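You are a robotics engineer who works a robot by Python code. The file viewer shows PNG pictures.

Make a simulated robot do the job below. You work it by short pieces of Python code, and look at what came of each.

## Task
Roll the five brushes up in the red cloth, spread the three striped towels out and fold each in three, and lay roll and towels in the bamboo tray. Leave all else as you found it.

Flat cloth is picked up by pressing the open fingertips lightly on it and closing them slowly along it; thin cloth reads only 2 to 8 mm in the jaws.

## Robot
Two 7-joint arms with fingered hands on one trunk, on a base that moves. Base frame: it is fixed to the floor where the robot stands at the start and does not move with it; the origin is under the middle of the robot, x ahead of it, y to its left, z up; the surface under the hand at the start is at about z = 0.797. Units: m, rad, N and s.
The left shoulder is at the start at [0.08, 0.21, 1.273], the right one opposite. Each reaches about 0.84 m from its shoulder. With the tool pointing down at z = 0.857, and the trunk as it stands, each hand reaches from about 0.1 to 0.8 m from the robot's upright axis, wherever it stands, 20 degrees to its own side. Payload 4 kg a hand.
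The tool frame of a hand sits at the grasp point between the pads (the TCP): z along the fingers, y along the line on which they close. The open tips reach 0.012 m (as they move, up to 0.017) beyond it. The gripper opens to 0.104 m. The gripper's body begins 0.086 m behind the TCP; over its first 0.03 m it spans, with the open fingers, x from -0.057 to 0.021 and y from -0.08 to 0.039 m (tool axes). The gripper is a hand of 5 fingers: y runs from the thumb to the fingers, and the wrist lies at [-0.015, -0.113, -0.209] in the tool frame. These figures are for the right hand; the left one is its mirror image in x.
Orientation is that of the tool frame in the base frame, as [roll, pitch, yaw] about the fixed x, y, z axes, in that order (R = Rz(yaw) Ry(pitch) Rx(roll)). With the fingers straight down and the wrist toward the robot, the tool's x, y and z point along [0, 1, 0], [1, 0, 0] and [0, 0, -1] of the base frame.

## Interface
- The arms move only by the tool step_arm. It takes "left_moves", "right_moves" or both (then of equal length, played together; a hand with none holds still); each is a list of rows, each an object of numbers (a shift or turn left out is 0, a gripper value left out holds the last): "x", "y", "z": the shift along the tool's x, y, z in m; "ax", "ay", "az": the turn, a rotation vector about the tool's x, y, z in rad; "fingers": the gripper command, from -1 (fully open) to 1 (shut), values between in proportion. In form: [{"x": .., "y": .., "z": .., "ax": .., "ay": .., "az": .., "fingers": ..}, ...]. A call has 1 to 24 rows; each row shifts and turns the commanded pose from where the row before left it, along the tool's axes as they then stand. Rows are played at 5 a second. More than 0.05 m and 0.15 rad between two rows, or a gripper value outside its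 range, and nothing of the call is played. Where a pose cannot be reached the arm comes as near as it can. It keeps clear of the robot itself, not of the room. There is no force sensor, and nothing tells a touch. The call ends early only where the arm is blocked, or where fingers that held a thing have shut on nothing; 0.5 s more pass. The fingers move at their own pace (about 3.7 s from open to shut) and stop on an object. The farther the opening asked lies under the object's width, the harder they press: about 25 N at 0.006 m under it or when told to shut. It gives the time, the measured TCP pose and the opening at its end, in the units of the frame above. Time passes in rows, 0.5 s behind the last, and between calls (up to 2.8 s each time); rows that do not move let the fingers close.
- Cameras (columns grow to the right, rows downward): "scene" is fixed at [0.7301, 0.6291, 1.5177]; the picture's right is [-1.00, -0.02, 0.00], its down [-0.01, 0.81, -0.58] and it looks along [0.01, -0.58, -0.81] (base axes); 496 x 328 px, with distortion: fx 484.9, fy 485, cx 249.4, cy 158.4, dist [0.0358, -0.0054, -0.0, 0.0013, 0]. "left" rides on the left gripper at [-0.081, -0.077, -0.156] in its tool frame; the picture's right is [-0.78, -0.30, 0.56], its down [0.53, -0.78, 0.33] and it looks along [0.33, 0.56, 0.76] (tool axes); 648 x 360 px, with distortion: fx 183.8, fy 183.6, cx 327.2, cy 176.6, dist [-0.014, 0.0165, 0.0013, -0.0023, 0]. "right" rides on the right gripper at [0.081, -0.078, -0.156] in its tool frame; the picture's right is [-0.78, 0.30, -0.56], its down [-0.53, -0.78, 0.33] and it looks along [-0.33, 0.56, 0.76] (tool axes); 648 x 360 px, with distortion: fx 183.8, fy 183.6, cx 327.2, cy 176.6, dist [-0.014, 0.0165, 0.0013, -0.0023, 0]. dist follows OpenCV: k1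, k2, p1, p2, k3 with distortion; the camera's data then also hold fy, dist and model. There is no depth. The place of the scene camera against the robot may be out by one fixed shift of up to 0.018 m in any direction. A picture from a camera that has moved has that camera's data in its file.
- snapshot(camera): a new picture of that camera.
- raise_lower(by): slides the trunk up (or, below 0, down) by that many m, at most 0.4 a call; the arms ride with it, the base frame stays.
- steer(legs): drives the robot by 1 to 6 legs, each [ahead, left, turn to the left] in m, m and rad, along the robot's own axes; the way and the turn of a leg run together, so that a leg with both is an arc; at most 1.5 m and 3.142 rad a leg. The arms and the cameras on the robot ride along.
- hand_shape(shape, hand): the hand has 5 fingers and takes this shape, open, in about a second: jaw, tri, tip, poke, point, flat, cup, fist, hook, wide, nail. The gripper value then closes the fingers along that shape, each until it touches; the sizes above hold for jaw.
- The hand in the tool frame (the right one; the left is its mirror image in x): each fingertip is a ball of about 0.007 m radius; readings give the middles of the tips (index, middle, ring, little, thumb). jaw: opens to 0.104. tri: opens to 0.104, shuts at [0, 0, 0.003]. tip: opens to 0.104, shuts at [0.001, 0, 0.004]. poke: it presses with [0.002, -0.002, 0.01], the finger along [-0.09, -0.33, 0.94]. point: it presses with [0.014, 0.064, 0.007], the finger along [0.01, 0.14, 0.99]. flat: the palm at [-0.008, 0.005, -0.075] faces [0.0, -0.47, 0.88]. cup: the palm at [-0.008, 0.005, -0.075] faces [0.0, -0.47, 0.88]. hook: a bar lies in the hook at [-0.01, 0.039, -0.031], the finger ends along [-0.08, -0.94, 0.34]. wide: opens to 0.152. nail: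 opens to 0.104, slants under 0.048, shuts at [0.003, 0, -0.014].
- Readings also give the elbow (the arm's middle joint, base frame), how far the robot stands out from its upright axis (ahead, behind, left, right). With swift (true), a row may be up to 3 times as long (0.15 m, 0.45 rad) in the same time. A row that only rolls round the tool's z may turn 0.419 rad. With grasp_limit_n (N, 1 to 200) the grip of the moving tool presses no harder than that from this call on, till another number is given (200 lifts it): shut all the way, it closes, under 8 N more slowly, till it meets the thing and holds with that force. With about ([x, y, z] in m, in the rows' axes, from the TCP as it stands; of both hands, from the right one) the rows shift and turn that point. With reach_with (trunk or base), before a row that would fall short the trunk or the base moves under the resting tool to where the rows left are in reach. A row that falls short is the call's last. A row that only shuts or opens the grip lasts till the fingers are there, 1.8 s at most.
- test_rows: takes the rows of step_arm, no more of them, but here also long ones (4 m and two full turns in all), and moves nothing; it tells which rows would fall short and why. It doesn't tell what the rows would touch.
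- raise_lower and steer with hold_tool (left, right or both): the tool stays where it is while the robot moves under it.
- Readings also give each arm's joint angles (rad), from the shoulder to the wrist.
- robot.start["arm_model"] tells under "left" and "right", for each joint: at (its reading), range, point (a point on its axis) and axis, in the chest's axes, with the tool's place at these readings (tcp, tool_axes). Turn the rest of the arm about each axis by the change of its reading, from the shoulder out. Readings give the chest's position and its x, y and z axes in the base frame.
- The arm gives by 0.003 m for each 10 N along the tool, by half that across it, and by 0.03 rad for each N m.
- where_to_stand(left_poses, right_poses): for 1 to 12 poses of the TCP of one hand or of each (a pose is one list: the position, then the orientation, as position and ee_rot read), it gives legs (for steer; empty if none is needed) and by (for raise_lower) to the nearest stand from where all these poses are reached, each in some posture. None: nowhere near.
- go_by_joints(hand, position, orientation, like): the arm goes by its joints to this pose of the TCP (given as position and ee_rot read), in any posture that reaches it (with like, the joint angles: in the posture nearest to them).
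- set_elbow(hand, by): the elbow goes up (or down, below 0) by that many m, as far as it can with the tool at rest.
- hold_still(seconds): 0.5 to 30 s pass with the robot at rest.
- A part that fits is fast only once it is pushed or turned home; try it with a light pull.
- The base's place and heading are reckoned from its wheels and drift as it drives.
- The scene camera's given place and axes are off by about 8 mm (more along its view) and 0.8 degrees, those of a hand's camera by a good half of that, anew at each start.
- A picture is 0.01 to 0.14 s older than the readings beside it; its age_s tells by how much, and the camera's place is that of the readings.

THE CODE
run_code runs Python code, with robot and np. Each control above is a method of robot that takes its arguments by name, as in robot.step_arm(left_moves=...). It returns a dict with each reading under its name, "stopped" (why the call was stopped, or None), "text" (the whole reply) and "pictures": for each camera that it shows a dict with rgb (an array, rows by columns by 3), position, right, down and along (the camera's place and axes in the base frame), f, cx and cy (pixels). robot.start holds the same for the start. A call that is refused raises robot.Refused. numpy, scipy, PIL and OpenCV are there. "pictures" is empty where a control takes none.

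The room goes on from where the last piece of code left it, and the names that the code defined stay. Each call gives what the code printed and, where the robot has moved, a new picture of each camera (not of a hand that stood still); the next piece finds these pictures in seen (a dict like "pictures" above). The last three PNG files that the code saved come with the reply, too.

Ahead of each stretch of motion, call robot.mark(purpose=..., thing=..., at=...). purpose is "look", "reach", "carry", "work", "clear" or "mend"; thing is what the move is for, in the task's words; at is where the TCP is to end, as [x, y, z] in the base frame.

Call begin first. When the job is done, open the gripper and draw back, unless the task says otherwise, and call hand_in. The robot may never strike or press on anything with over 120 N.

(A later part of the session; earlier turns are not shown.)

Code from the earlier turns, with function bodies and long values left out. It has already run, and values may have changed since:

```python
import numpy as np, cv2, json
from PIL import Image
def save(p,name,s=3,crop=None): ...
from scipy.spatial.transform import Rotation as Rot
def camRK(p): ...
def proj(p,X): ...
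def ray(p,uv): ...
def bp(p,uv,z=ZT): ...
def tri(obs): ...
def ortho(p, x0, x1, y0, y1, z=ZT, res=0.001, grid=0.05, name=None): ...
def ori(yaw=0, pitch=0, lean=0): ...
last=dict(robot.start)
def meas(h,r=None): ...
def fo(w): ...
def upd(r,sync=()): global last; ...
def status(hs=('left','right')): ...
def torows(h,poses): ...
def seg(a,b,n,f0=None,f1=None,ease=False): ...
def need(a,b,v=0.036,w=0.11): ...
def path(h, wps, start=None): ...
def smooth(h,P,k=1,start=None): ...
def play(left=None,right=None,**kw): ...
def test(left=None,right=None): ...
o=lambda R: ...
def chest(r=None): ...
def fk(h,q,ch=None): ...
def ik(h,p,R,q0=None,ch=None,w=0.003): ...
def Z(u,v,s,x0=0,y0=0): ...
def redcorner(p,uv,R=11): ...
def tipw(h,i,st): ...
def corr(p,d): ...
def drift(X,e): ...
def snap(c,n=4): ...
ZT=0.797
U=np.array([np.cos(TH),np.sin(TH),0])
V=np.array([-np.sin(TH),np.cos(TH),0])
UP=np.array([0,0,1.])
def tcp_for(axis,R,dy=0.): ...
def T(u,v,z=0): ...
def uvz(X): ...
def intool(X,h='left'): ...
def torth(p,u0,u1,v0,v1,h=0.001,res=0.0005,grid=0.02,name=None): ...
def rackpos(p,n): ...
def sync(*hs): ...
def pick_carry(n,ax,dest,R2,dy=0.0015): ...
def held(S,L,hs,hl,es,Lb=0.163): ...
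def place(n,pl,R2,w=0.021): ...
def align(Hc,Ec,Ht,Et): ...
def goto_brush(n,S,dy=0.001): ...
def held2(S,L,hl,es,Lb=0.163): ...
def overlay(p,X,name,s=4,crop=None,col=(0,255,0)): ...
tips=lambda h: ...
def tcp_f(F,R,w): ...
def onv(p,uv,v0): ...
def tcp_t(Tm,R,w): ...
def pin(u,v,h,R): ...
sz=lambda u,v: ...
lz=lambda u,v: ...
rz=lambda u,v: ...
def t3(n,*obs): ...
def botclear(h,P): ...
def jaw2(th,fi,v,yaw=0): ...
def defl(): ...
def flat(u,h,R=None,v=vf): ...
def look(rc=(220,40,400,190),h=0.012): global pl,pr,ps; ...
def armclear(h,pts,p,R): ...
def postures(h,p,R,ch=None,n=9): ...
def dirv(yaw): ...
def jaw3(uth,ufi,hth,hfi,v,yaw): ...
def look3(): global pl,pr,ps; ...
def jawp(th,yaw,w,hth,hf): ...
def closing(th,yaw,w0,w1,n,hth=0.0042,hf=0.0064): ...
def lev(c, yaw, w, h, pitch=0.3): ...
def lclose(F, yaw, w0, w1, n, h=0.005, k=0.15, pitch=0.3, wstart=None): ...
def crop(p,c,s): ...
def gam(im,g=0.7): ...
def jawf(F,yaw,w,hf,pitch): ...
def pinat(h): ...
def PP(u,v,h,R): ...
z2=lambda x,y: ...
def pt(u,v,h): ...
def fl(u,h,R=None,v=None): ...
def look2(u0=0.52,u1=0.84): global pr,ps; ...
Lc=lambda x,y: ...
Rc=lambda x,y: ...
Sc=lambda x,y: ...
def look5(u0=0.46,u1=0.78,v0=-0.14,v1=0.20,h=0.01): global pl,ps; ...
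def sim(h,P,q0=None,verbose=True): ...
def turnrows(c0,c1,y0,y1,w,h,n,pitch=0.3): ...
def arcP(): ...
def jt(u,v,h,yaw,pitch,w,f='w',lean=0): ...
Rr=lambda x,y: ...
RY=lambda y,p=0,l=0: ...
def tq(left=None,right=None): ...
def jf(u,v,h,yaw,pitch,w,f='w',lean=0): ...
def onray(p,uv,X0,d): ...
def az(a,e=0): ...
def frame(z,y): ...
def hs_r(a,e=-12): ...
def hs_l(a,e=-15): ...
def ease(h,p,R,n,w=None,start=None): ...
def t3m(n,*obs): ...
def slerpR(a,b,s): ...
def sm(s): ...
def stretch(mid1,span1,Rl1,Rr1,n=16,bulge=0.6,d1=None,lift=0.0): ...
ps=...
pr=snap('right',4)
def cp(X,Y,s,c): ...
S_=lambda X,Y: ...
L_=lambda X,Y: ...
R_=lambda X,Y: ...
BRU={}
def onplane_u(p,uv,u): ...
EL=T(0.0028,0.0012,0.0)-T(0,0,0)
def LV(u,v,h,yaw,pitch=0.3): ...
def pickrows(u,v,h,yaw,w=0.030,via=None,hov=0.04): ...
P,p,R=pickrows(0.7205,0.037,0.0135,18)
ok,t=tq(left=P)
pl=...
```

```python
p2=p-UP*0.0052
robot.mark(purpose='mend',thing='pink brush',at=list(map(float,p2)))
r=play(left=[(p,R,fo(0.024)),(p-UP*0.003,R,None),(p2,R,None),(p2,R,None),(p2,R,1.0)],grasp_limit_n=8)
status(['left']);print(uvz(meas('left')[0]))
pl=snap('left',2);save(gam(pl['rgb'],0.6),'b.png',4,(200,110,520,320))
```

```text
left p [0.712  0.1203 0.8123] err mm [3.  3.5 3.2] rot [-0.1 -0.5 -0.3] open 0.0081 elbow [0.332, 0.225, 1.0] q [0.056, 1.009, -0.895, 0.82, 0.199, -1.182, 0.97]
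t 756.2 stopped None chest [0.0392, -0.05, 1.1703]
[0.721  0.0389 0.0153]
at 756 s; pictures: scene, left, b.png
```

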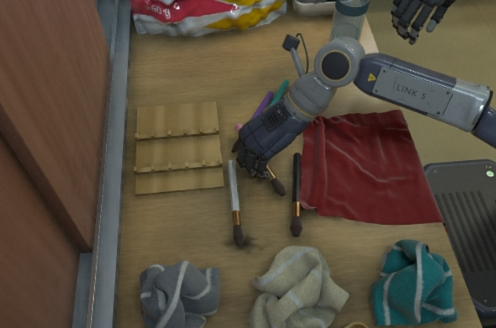

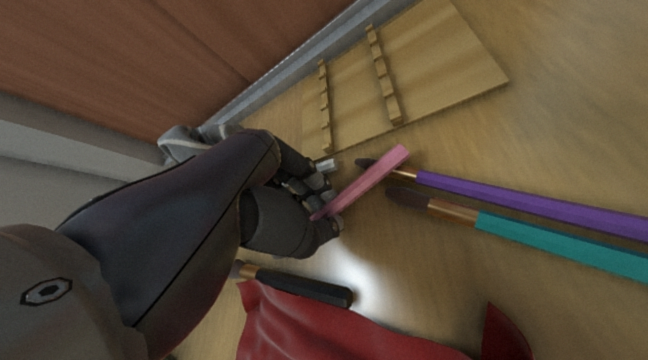

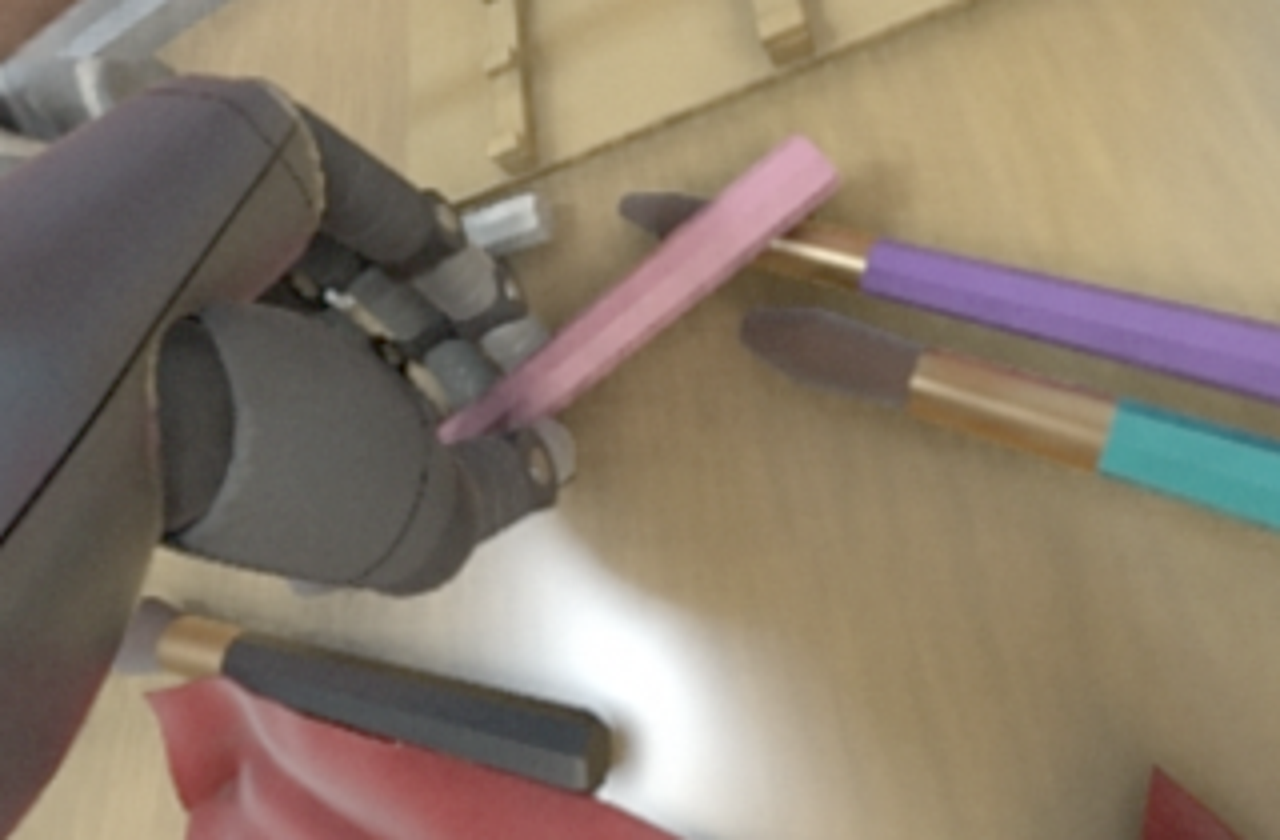

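```python
pp,Rp=LV(0.579,0.060,0.032,-1)
P=smooth('left',path('left',[(p2+UP*0.018,R,None,2),(p2+UP*0.045-U*0.025,slerpR(R,Rp,0.2),None,2),(pp+UP*0.025+U*0.025,slerpR(R,Rp,0.9),None,4),(pp,Rp,None,3)]),1)
print(tq(left=P))
robot.mark(purpose='carry',thing='pink brush',at=list(map(float,pp)))
r=play(left=P)
status(['left']);print(uvz(meas('left')[0]))
ps=snap('scene',3);pl=snap('left',2);pr=snap('right',3)
save(gam(ps['rgb']),'a.png',6,(260,80,450,250));save(gam(pl['rgb'],0.6),'b.png',3,(180,100,648,360));save(gam(pr['rgb'],0.6),'c.png',6,(160,20,390,200))
```

```text
(True, 'every row is in reach')
left p [0.5681 0.1262 0.835 ] err mm [2.3 2.6 2.2] rot [-0.1 -0.4 -0.2] open 0.0081 elbow [0.221, 0.286, 0.927] q [0.524, 0.654, -1.07, 1.63, 0.22, -1.381, 0.625]
t 758.9 stopped None chest [0.0385, -0.0498, 1.1709]
[0.5787 0.0611 0.038 ]
at 759 s; pictures: scene, left, a.png, b.png, c.png
```

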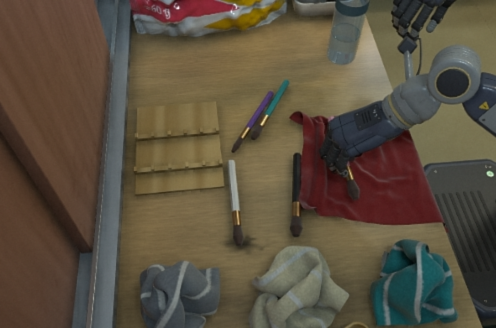

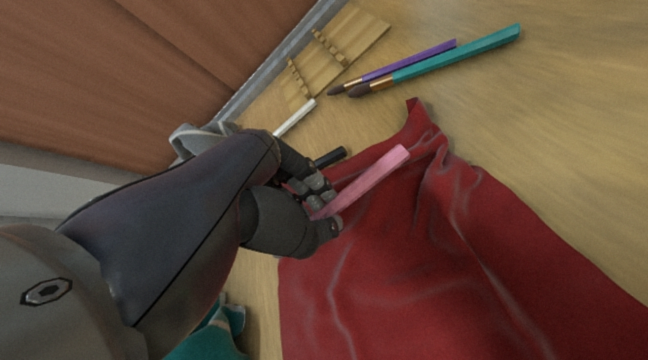

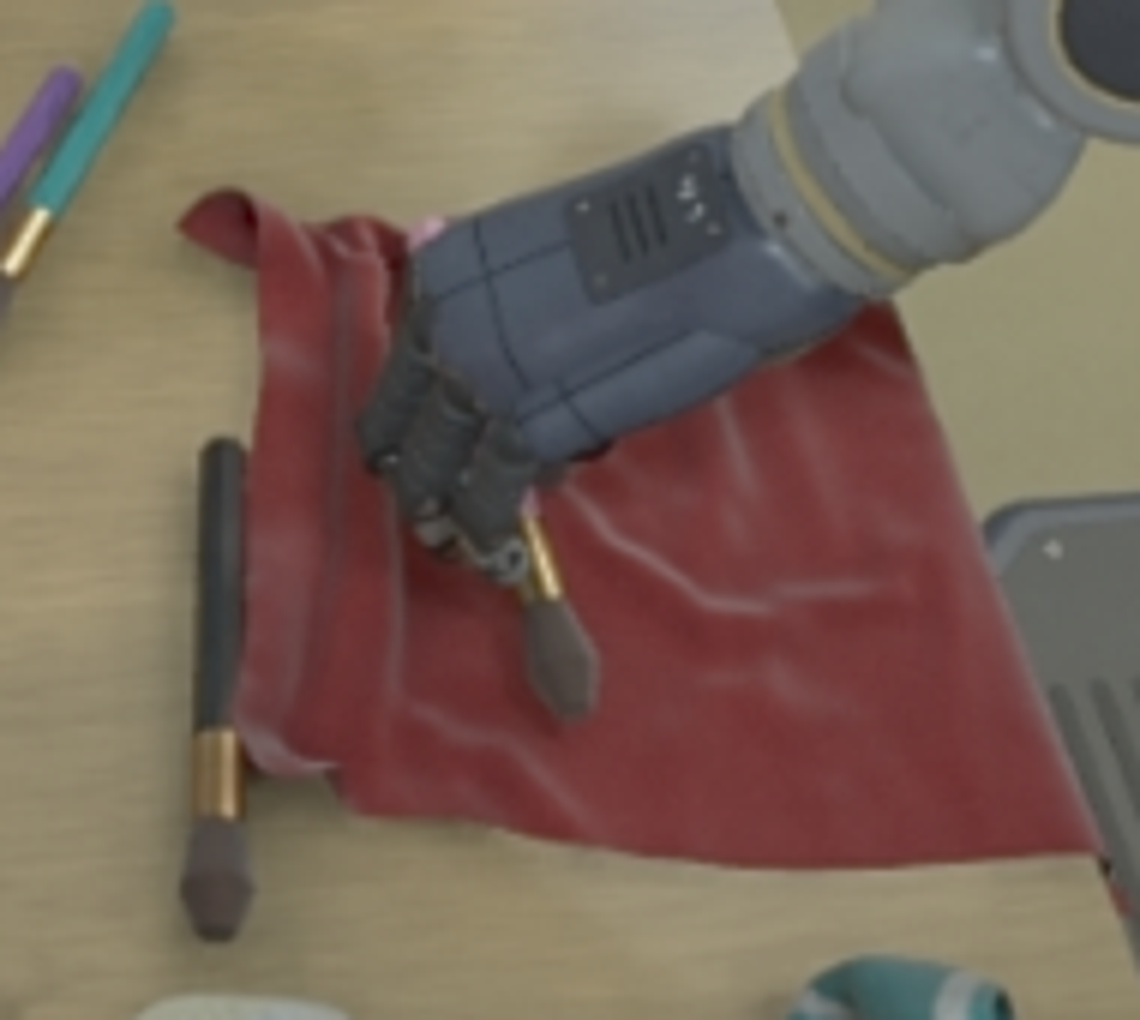

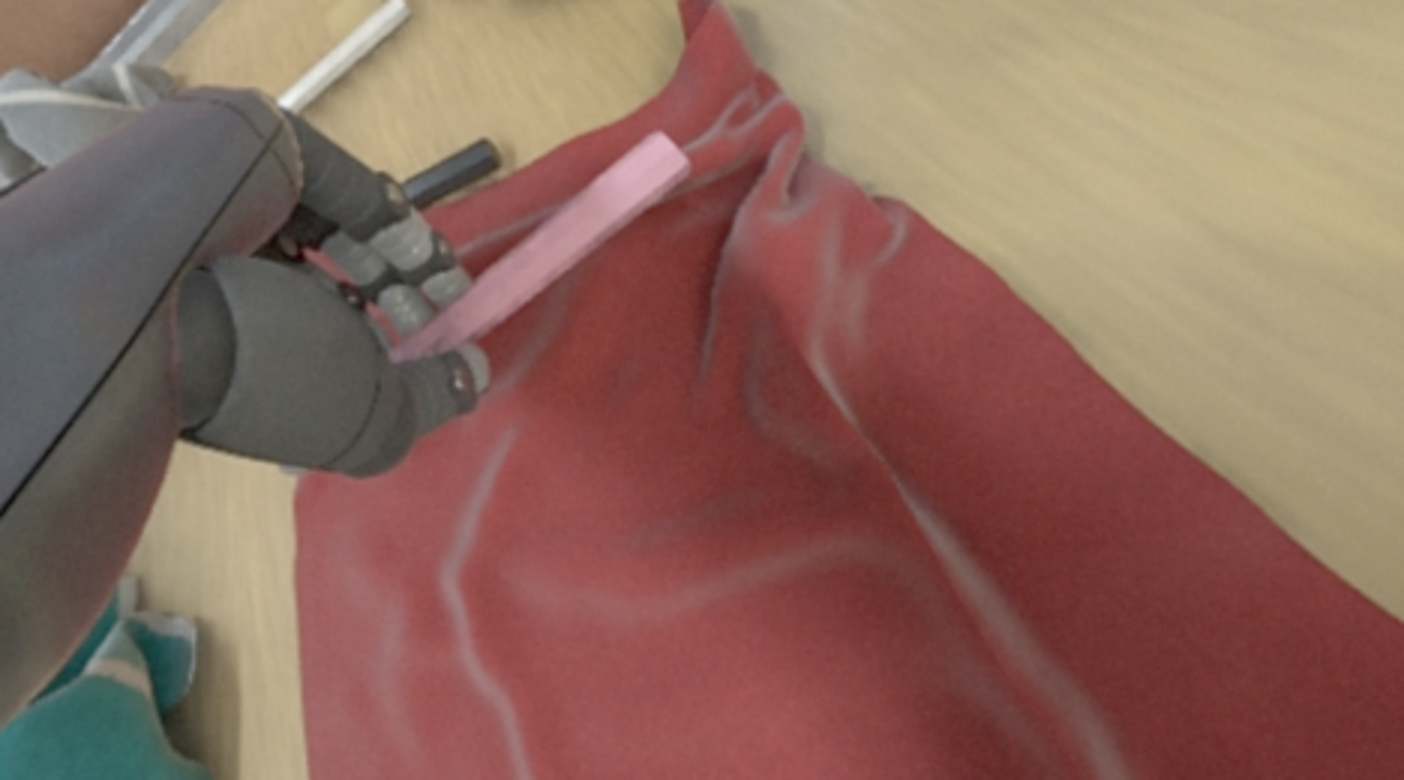

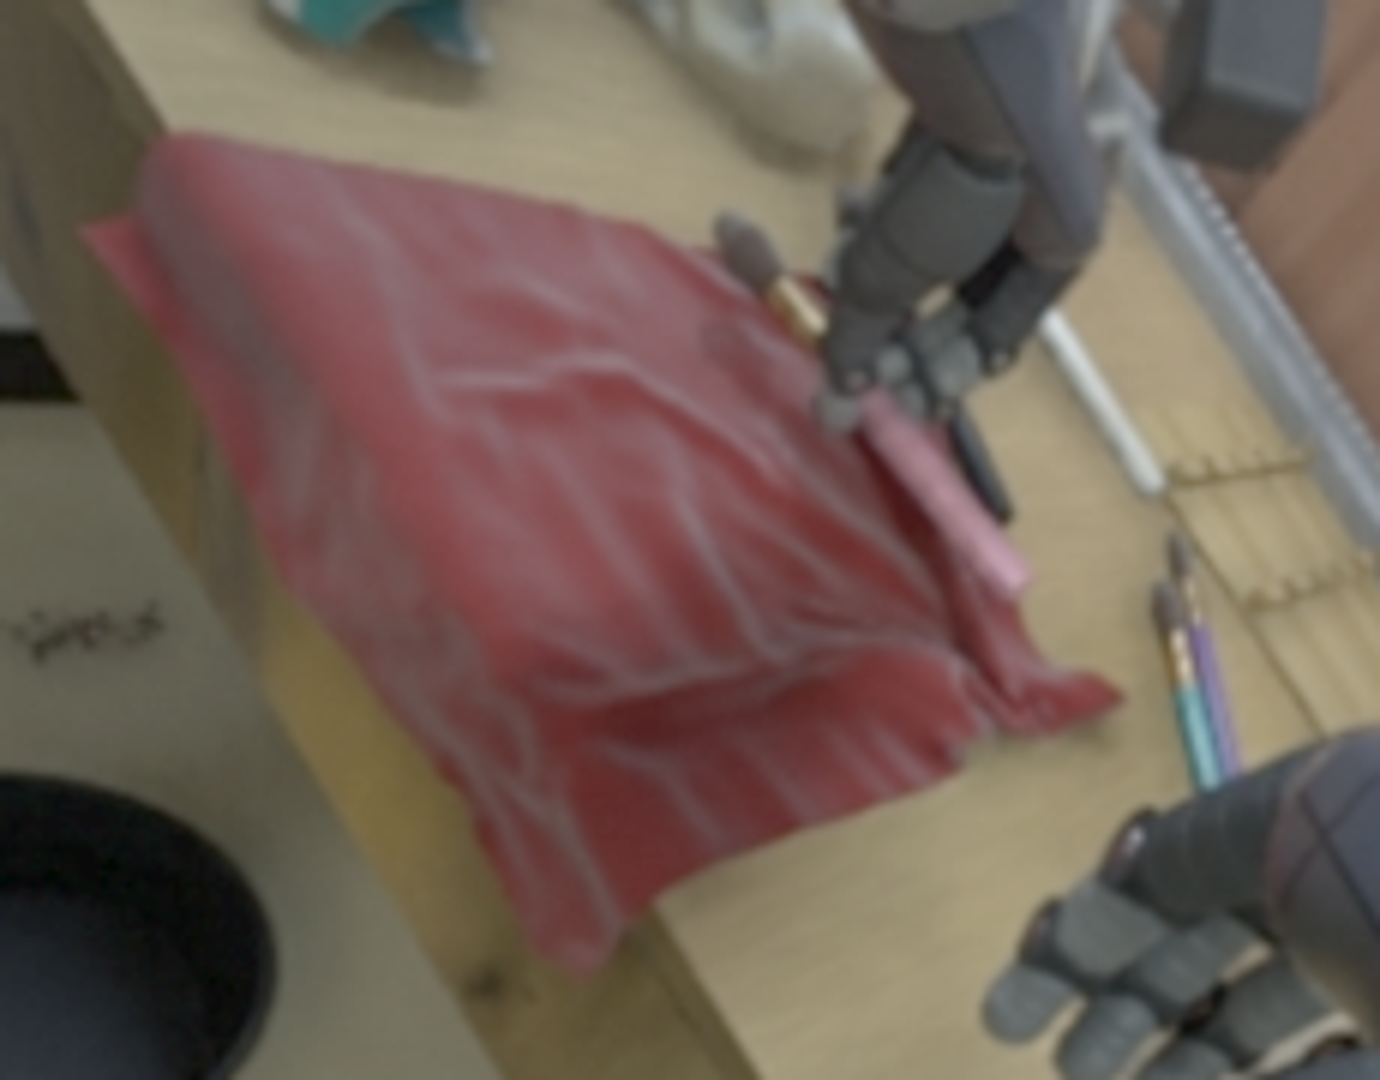

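```python
S_=lambda X,Y:(ps,cp(X,Y,6,(260,80)));L_=lambda X,Y:(pl,cp(X,Y,3,(180,100)));R_=lambda X,Y:(pr,cp(X,Y,6,(160,20)))
a=t3m('tail',L_(675,148),R_(1015,583));b=t3m('tip',S_(573,712),R_(725,218));j=t3m('fj',S_(545,598),R_(773,281))
d=uvz(b)-uvz(a);print(np.linalg.norm(d),np.degrees(np.arctan2(-d[0],d[1])),np.degrees(np.arctan2(d[2],d[1])),(uvz(a)+uvz(b))/2)
Image.fromarray(gam(torth(ps,0.42,0.80,-0.20,0.24,h=0.004,res=0.0005))).save('a.png')
```

```text
tail [ 0.583 -0.022  0.046] [0.7 0.7]
tip [0.575 0.141 0.032] [1.8 1.8]
fj [0.574 0.108 0.037] [4. 4.]
0.16395595821696463 3.0704755771341685 -4.829177747921456 [0.5789 0.0594 0.0389]
at 759 s; pictures: a.png
```

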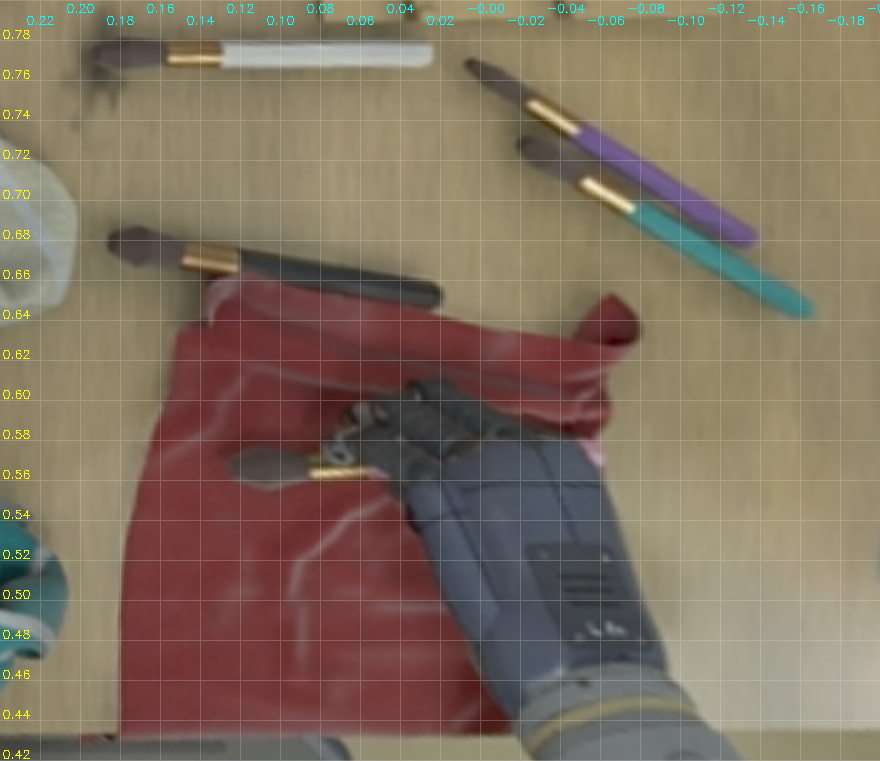

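```python
def LV2(u,v,h,yaw,pitch=0.3,lean=0,dz=0.0038):
    R=RY(yaw,pitch,lean);return T(u,v,h)-R@np.array([0,0,dz])-EL,R
pq,Rq=LV2(0.573,0.047,0.0068,-6,0.3,4)
print(uvz(Rq[:,0]+UP*ZT))
P=path('left',[(pq+UP*0.010,Rq,None,3),(pq,Rq,None,2)])+[(pq,Rq,None),(pq,Rq,fo(0.022)),(pq+UP*0.008,Rq,None)]
pw,Rw=LV(0.773,0.112,0.0055,0)
P+=smooth('left',path('left',[(pq+UP*0.045,Rq,0.03,2),(T(0.68,0.085,0.085),RY(-3,0),None,3),(pw+UP*0.05,Rw,None,3)],start=P[-1][:2]),1,start=P[-1][:2])
ok,t=tq(left=P);print(ok,t)
if ok:
    robot.mark(purpose='carry',thing='pink brush',at=list(map(float,pq)))
    r=play(left=P[:7])
    robot.mark(purpose='reach',thing='white brush',at=list(map(float,pw)))
    r=play(left=P[7:])
    status(['left']);print(uvz(meas('left')[0]))
    ps=snap('scene',3);pl=snap('left',2);pr=snap('right',3)
    Image.fromarray(gam(torth(ps,0.42,0.80,-0.20,0.24,h=0.009,res=0.0005))).save('a.png');save(gam(pl['rgb'],0.6),'b.png',3,(180,100,648,360));save(gam(pr['rgb'],0.6),'c.png',6,(160,20,390,200))
```

```text
[0.1039 0.9921 0.0698]
True every row is in reach
left p [0.7551 0.201  0.8599] err mm [2.4 3.7 3.6] rot [ 0.2 -0.2 -0.1] open 0.0291 elbow [0.344, 0.262, 1.038] q [0.187, 1.159, -0.817, 0.648, 0.543, -1.005, 0.319]
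t 763.4 stopped None chest [0.0396, -0.0499, 1.1706]
[0.773  0.1142 0.0629]
at 763 s; pictures: scene, left, a.png, b.png, c.png
```

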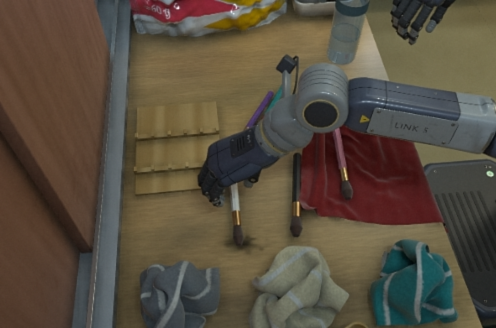

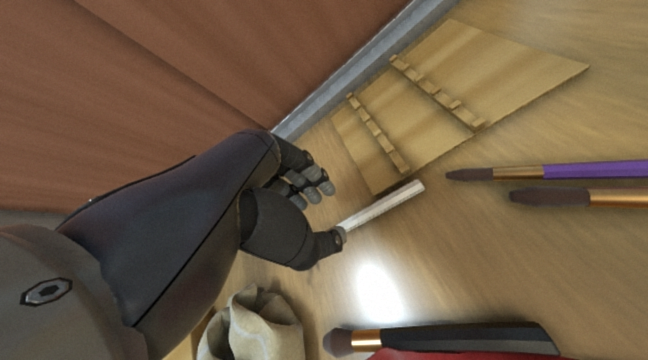

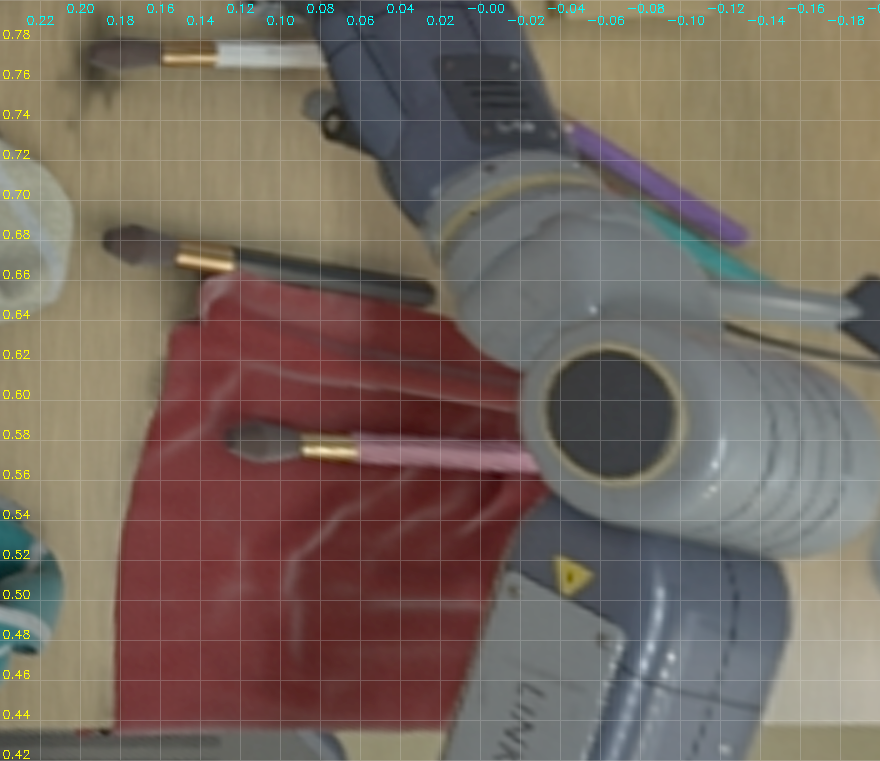

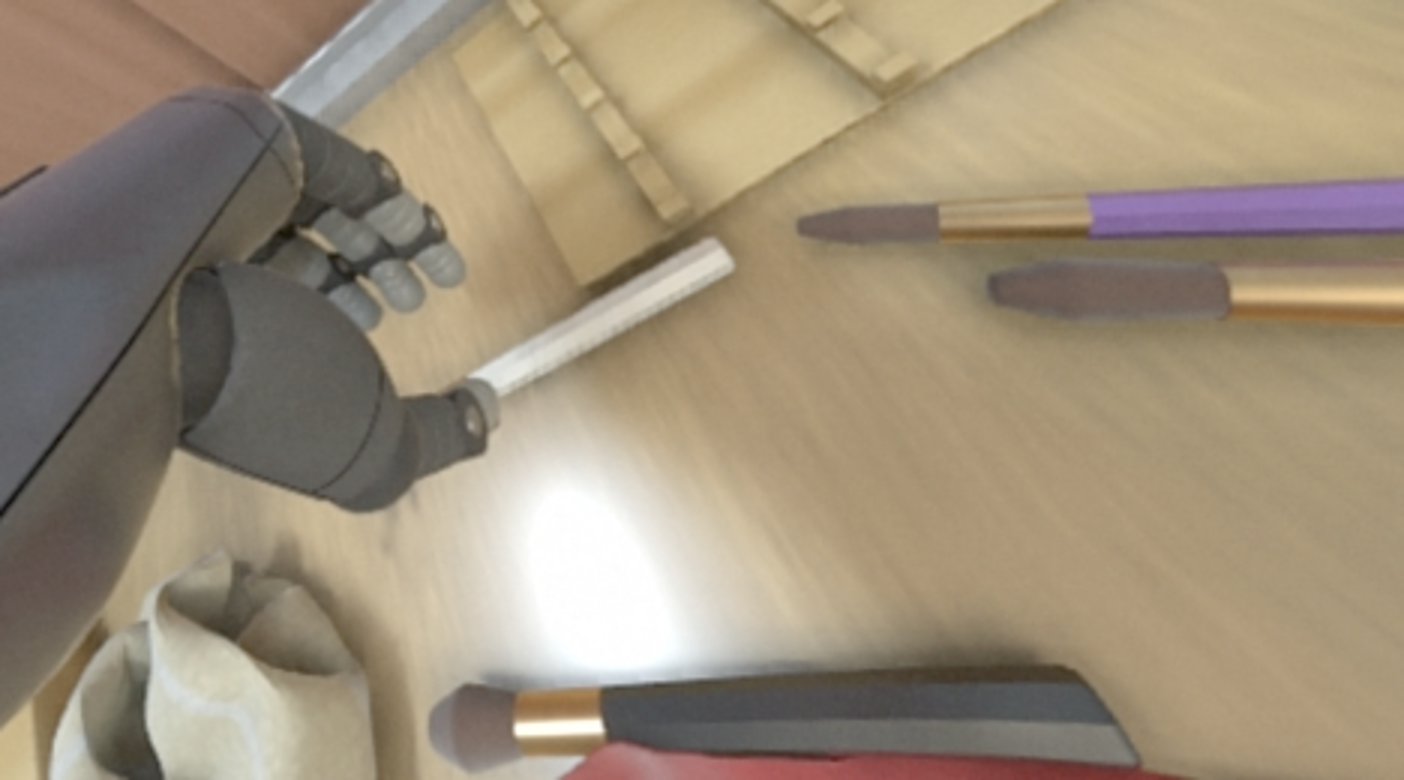

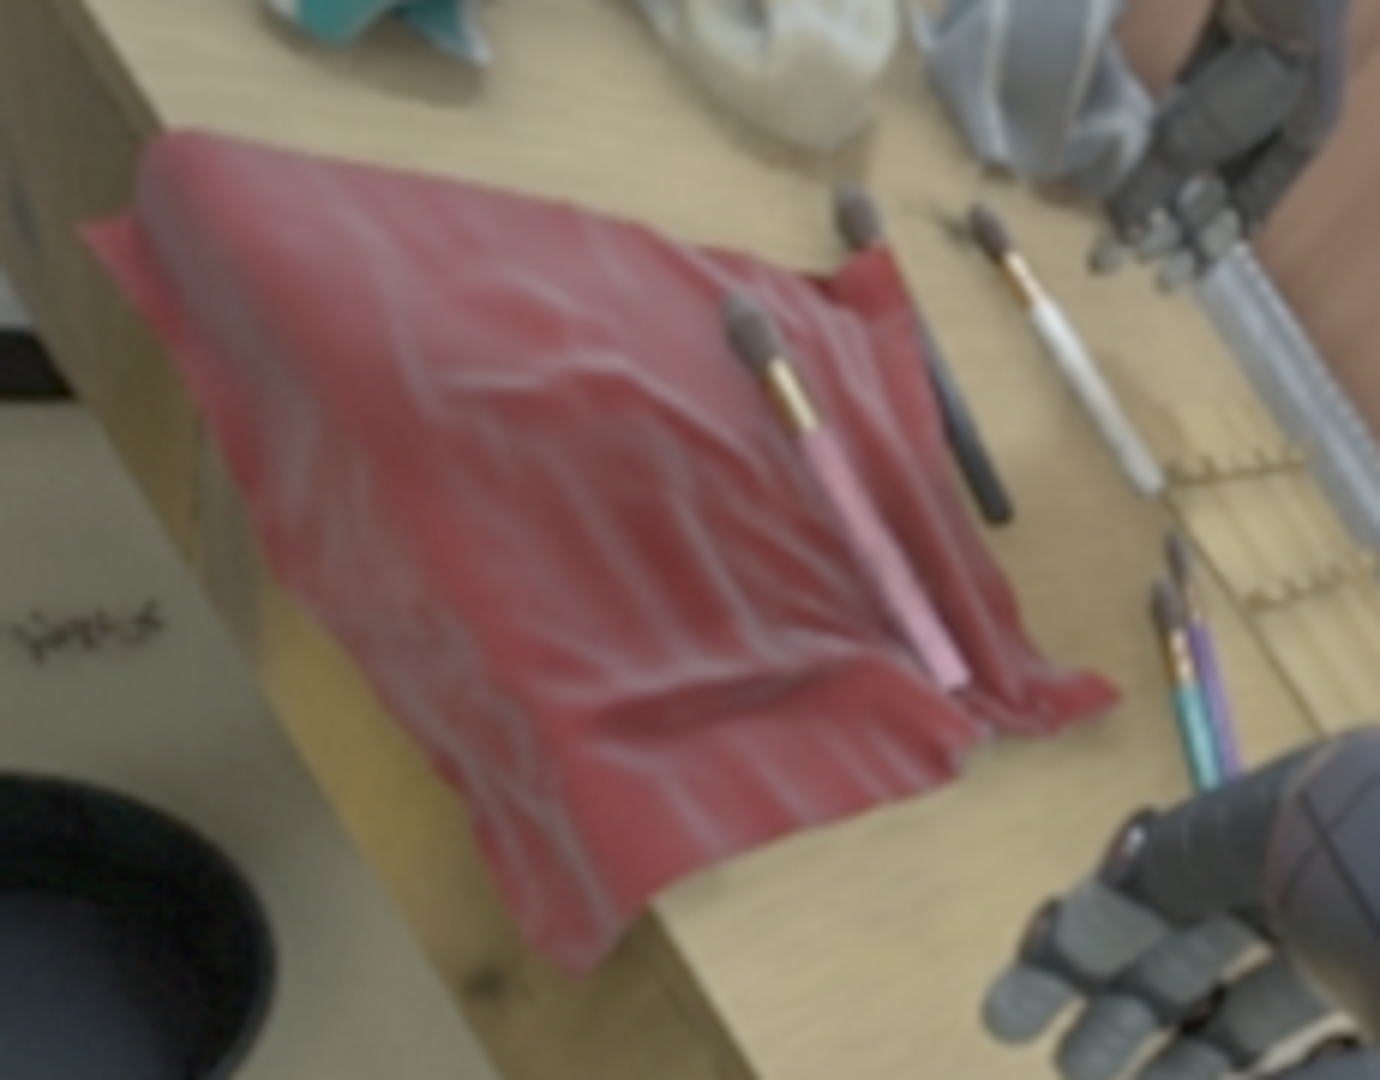

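```python
print('rack corner',uvz(bp(pl,cp(585,288,3,(180,100)))).round(3))
print('white',[uvz(bp(pl,cp(*q,3,(180,100)),ZT+0.007)).round(4) for q in [(722,255),(500,372)]])
pw,Rw=LV(0.773,0.111,0.0046,0)
P=path('left',[(pw+UP*0.012,Rw,0.027,3),(pw,Rw,None,2)])+[(pw,Rw,None),(pw,Rw,1.0)]
robot.mark(purpose='reach',thing='white brush',at=list(map(float,pw)))
r=play(left=P,grasp_limit_n=8)
status(['left']);print(uvz(meas('left')[0]));w=last['left_opening'] if 'left_opening' in last else None;print([k for k in last if 'left' in k])
pl=snap('left',2);save(gam(pl['rgb'],0.6),'b.png',4,(200,110,520,320))
```

```text
rack corner [0.789 0.082 0.   ]
white [array([0.7712, 0.0339, 0.007 ]), array([0.7731, 0.1254, 0.007 ])]
left p [0.7555 0.1999 0.8083] err mm [2.7 3.6 2.9] rot [-0.1 -0.2 -0.1] open 0.0084 elbow [0.34, 0.25, 1.024] q [0.148, 1.107, -0.812, 0.538, 0.527, -0.866, 0.305]
t 766.4 stopped None chest [0.039, -0.0498, 1.1706]
[0.7733 0.1131 0.0113]
['left_position', 'left_ee_rot', 'left_opening', 'left_shape', 'left_fingertips', 'left_joint angles', 'left_elbow', 'trunk travel left (down, up)', "left joints allow a turn about the tool's z of", 'left fingertips at the last pose, as now bent (base frame)', 'stopped in row 13 (left hand)']
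at 766 s; pictures: scene, left, b.png
```

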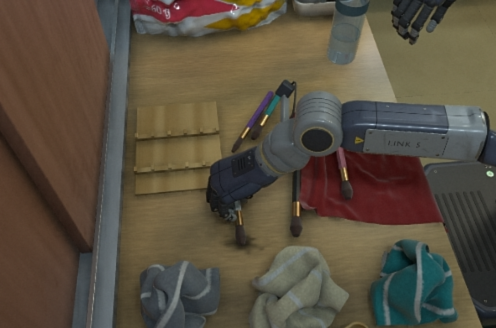

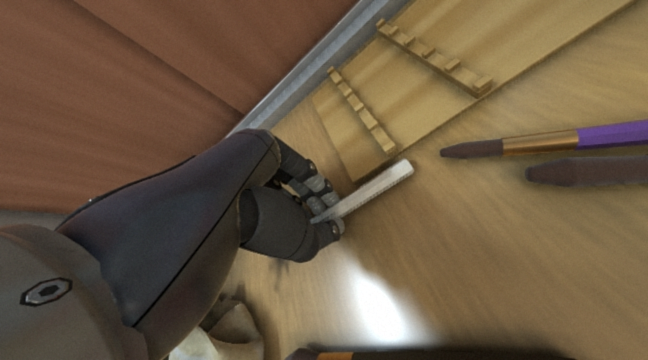

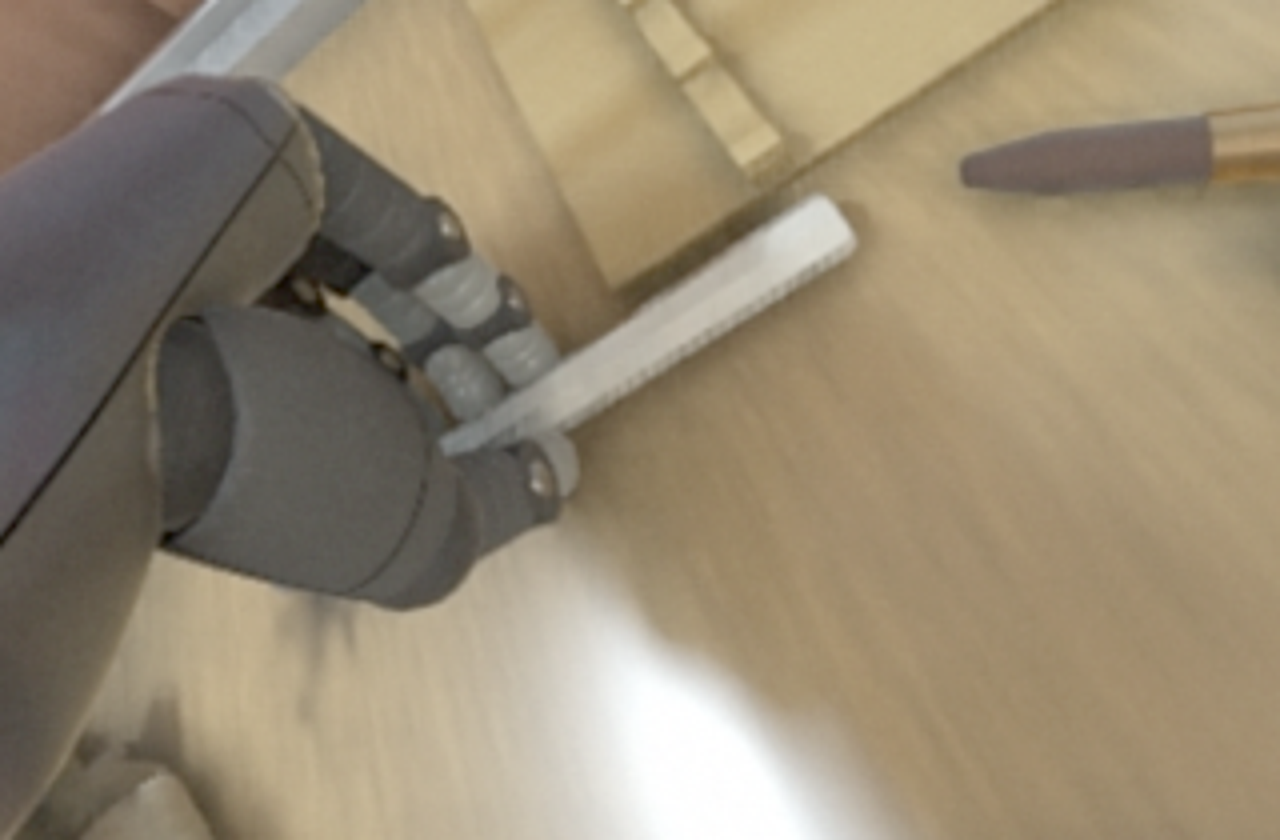

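```python
ph,Rh=LV2(0.556,0.047,0.034,-5,32,0,0.002)
P=smooth('left',path('left',[(pw+UP*0.018,Rw,None,2),(pw+UP*0.055-U*0.04-V*0.01,slerpR(Rw,Rh,0.2),None,2),(ph+UP*0.03+U*0.03+V*0.01,slerpR(Rw,Rh,0.85),None,5),(ph,Rh,None,3)]),1)
print(tq(left=P))
robot.mark(purpose='carry',thing='white brush',at=list(map(float,ph)))
r=play(left=P)
status(['left']);print(uvz(meas('left')[0]))
ps=snap('scene',3);pl=snap('left',2);pr=snap('right',3)
save(gam(ps['rgb']),'a.png',6,(260,80,450,250));save(gam(pl['rgb'],0.6),'b.png',3,(180,100,648,360));save(gam(pr['rgb'],0.6),'c.png',6,(160,20,390,200))
```

```text
(True, 'every row is in reach')
left p [0.5456 0.1104 0.8352] err mm [2.2 2.3 2.5] rot [-0.4 -0.1 -0.3] open 0.0069 elbow [0.045, 0.123, 0.877] q [0.929, -0.176, -1.105, 1.838, -0.253, -0.545, 0.103]
t 769.3 stopped None chest [0.0378, -0.0504, 1.1709]
[0.5546 0.0479 0.0382]
at 769 s; pictures: scene, left, a.png, b.png, c.png
```

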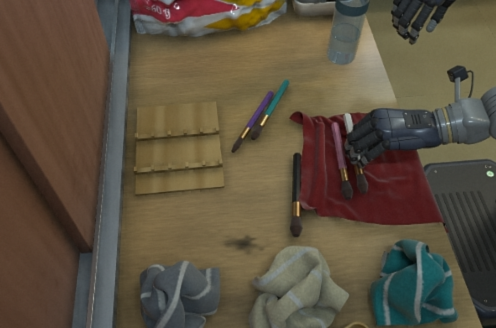

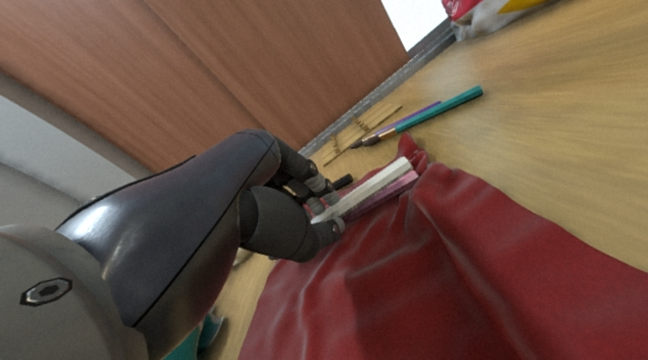

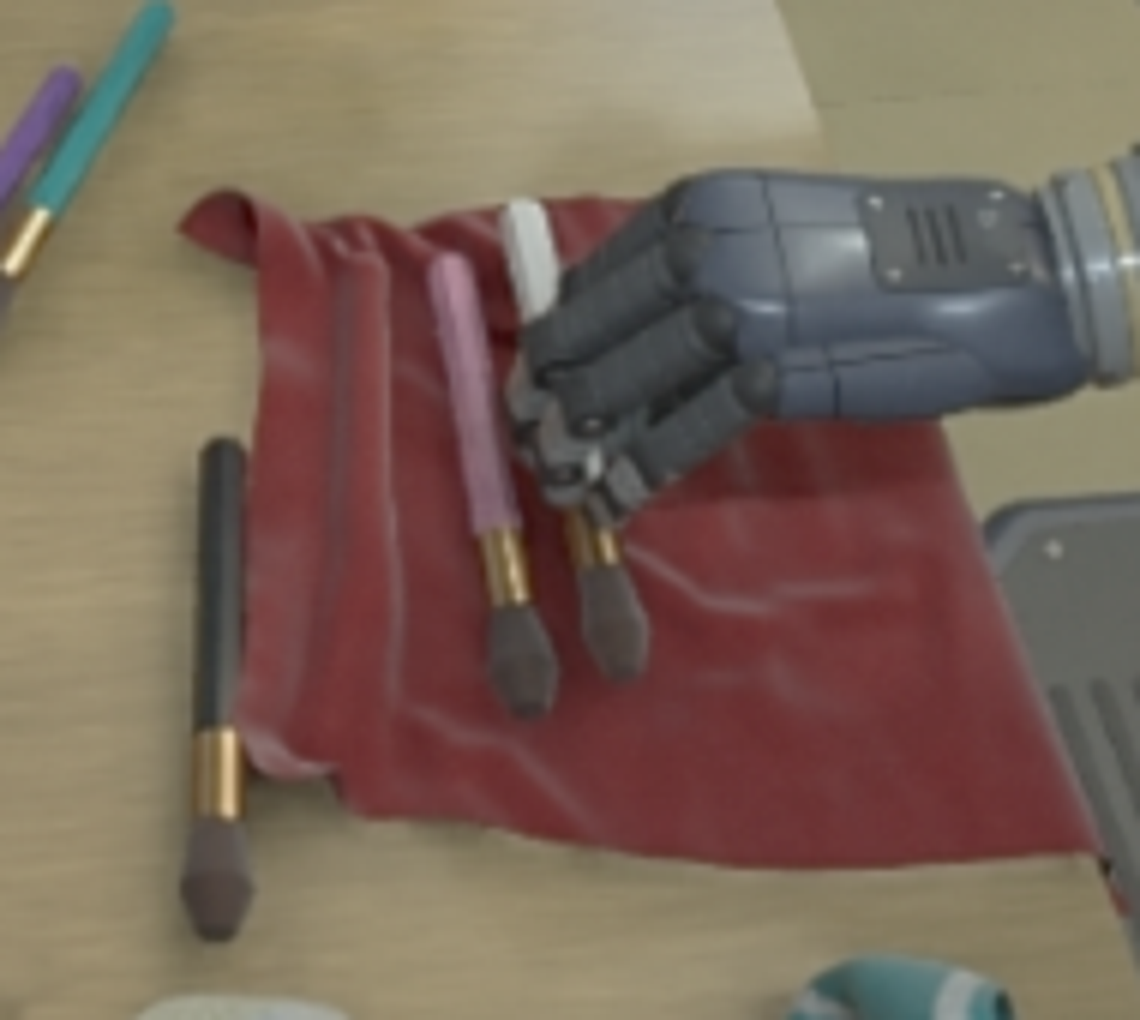

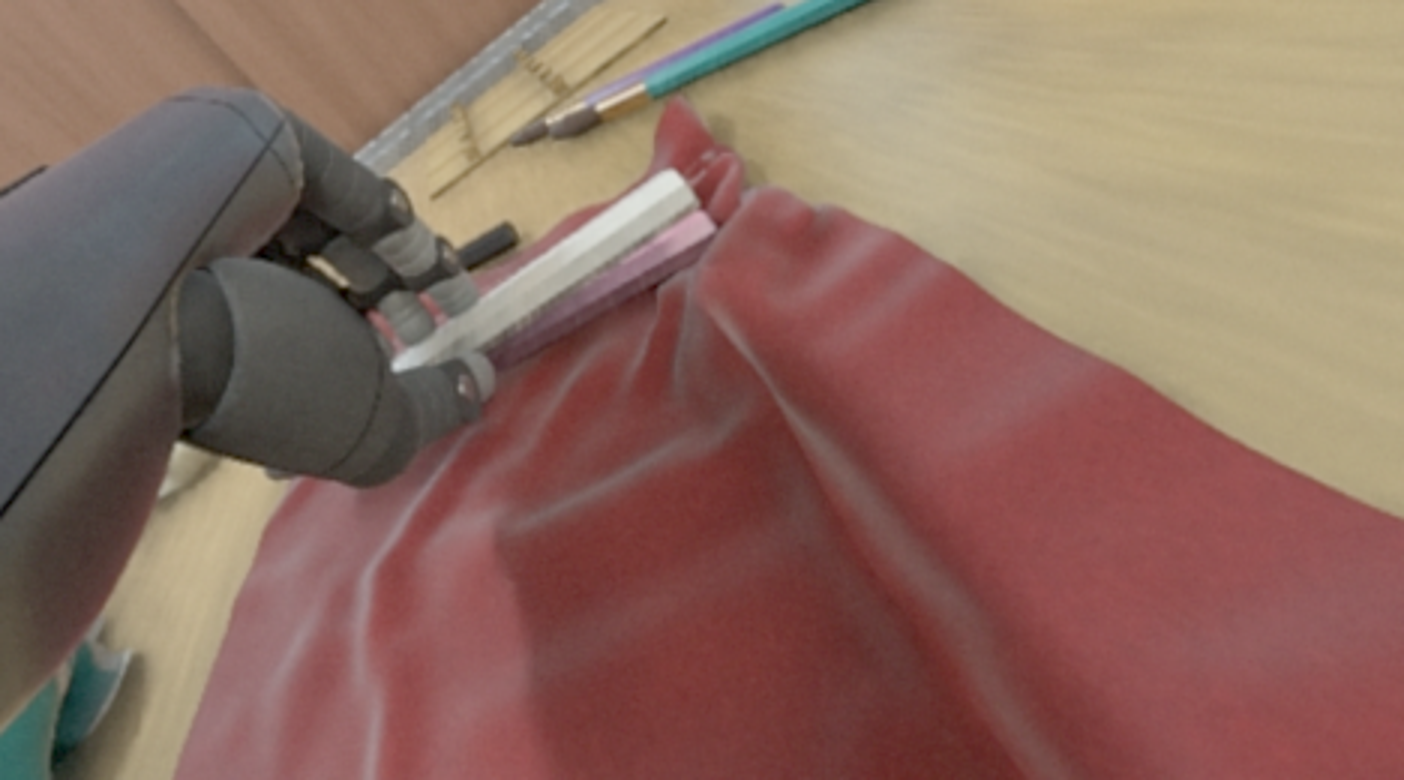

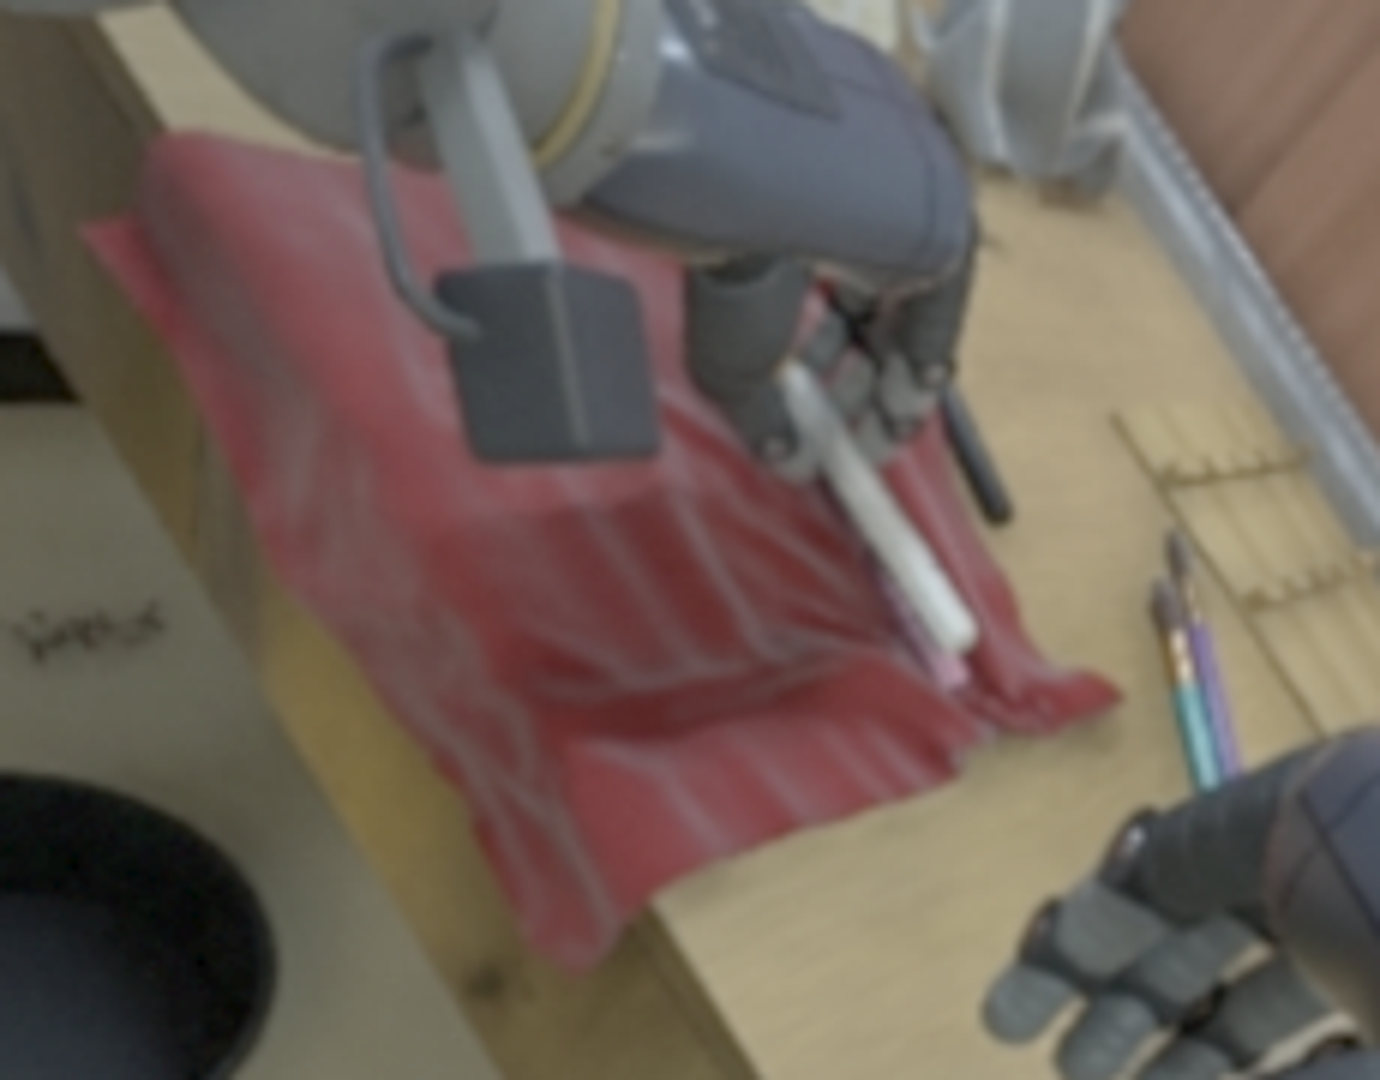

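```python
S_=lambda X,Y:(ps,cp(X,Y,6,(260,80)));L_=lambda X,Y:(pl,cp(X,Y,3,(180,100)));R_=lambda X,Y:(pr,cp(X,Y,6,(160,20)))
a=t3m('white tail',S_(525,207),L_(682,190),R_(962,637));b=t3m('pink tail',S_(448,260),L_(708,225),R_(953,680))
for h in (0.036,0.04): print('white tip',uvz(bp(ps,S_(620,678)[1],ZT+h)).round(4),uvz(bp(ps,S_(600,565)[1],ZT+h)).round(4))
print('pink tip',uvz(bp(ps,S_(533,712)[1],ZT+0.011)).round(4),uvz(bp(ps,S_(497,528)[1],ZT+0.010)).round(4))
t3m('pleat',L_(703,290),R_(850,660));t3m('pleat2',L_(765,190),R_(965,715))
print([uvz(x).round(4) for x in tips('left')])
```

```text
white tail [ 0.552 -0.033  0.038] [2.3 2.9 1. ]
pink tail [ 0.57  -0.036  0.01 ] [3.  2.2 1.4]
white tip [0.5617 0.1324 0.036 ] [0.5586 0.0951 0.036 ]
white tip [0.5631 0.1347 0.04  ] [0.56   0.0977 0.04  ]
pink tip [0.5802 0.1267 0.011 ] [0.5769 0.063  0.01  ]
pleat [ 0.528 -0.021  0.019] [3.2 3.2]
pleat2 [ 0.557 -0.051  0.017] [0.4 0.4]
[array([0.5644, 0.04  , 0.0387]), array([0.5653, 0.0587, 0.0397]), array([0.5633, 0.0736, 0.0419]), array([0.5567, 0.0907, 0.052 ]), array([0.544, 0.048, 0.028])]
at 769 s; pictures: none, as the robot has not moved
```

```python
Rq=Rot.from_rotvec(U*np.radians(2)).as_matrix()@RY(-4,32)
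pq=ph+U*0.0025-V*0.005-UP*0.0200
P=path('left',[(pq+UP*0.007,Rq,None,2),(pq,Rq,None,2)])+[(pq,Rq,None)]
Ro=Rq
P+=[(pq+Rq[:,1]*0.002,Rq,fo(0.016)),(pq+Rq[:,1]*0.004,Rq,fo(0.018)),(pq+Rq[:,1]*0.004,Rq,None),(pq+Rq[:,1]*0.004,Rq,None)]
e=pq+Rq[:,1]*0.004
P+=path('left',[(e-U*0.006+UP*0.008,Rq,0.026,2),(e-U*0.006+UP*0.035,Rq,0.028,2)],start=P[-1][:2])
pb,Rb=LV(0.664,0.092,0.0056,-9)
P2=smooth('left',path('left',[(T(0.60,0.07,0.075),RY(-7,15),None,3),(pb+UP*0.05,Rb,None,3)],start=P[-1][:2]),1,start=P[-1][:2])
ok,t=tq(left=P+P2);print(ok,t)
if ok:
    robot.mark(purpose='carry',thing='white brush',at=list(map(float,pq)))
    r=play(left=P)
    robot.mark(purpose='reach',thing='black brush',at=list(map(float,pb)))
    r=play(left=P2)
    status(['left']);print(uvz(meas('left')[0]))
    ps=snap('scene',3);pl=snap('left',2);pr=snap('right',3)
    save(gam(ps['rgb']),'a.png',6,(260,80,450,250));save(gam(pl['rgb'],0.6),'b.png',3,(180,100,648,360));save(gam(pr['rgb'],0.6),'c.png',6,(160,20,390,200))
```

```text
True every row is in reach
left p [0.6492 0.1685 0.8594] err mm [2.5 3.4 3. ] rot [-0.  -0.3 -0.5] open 0.0294 elbow [0.274, 0.317, 0.985] q [0.494, 0.935, -1.035, 1.3, 0.555, -1.201, 0.394]
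t 774.0 stopped None chest [0.0392, -0.0496, 1.1709]
[0.6641 0.0939 0.0624]
at 774 s; pictures: scene, left, a.png, b.png, c.png
```

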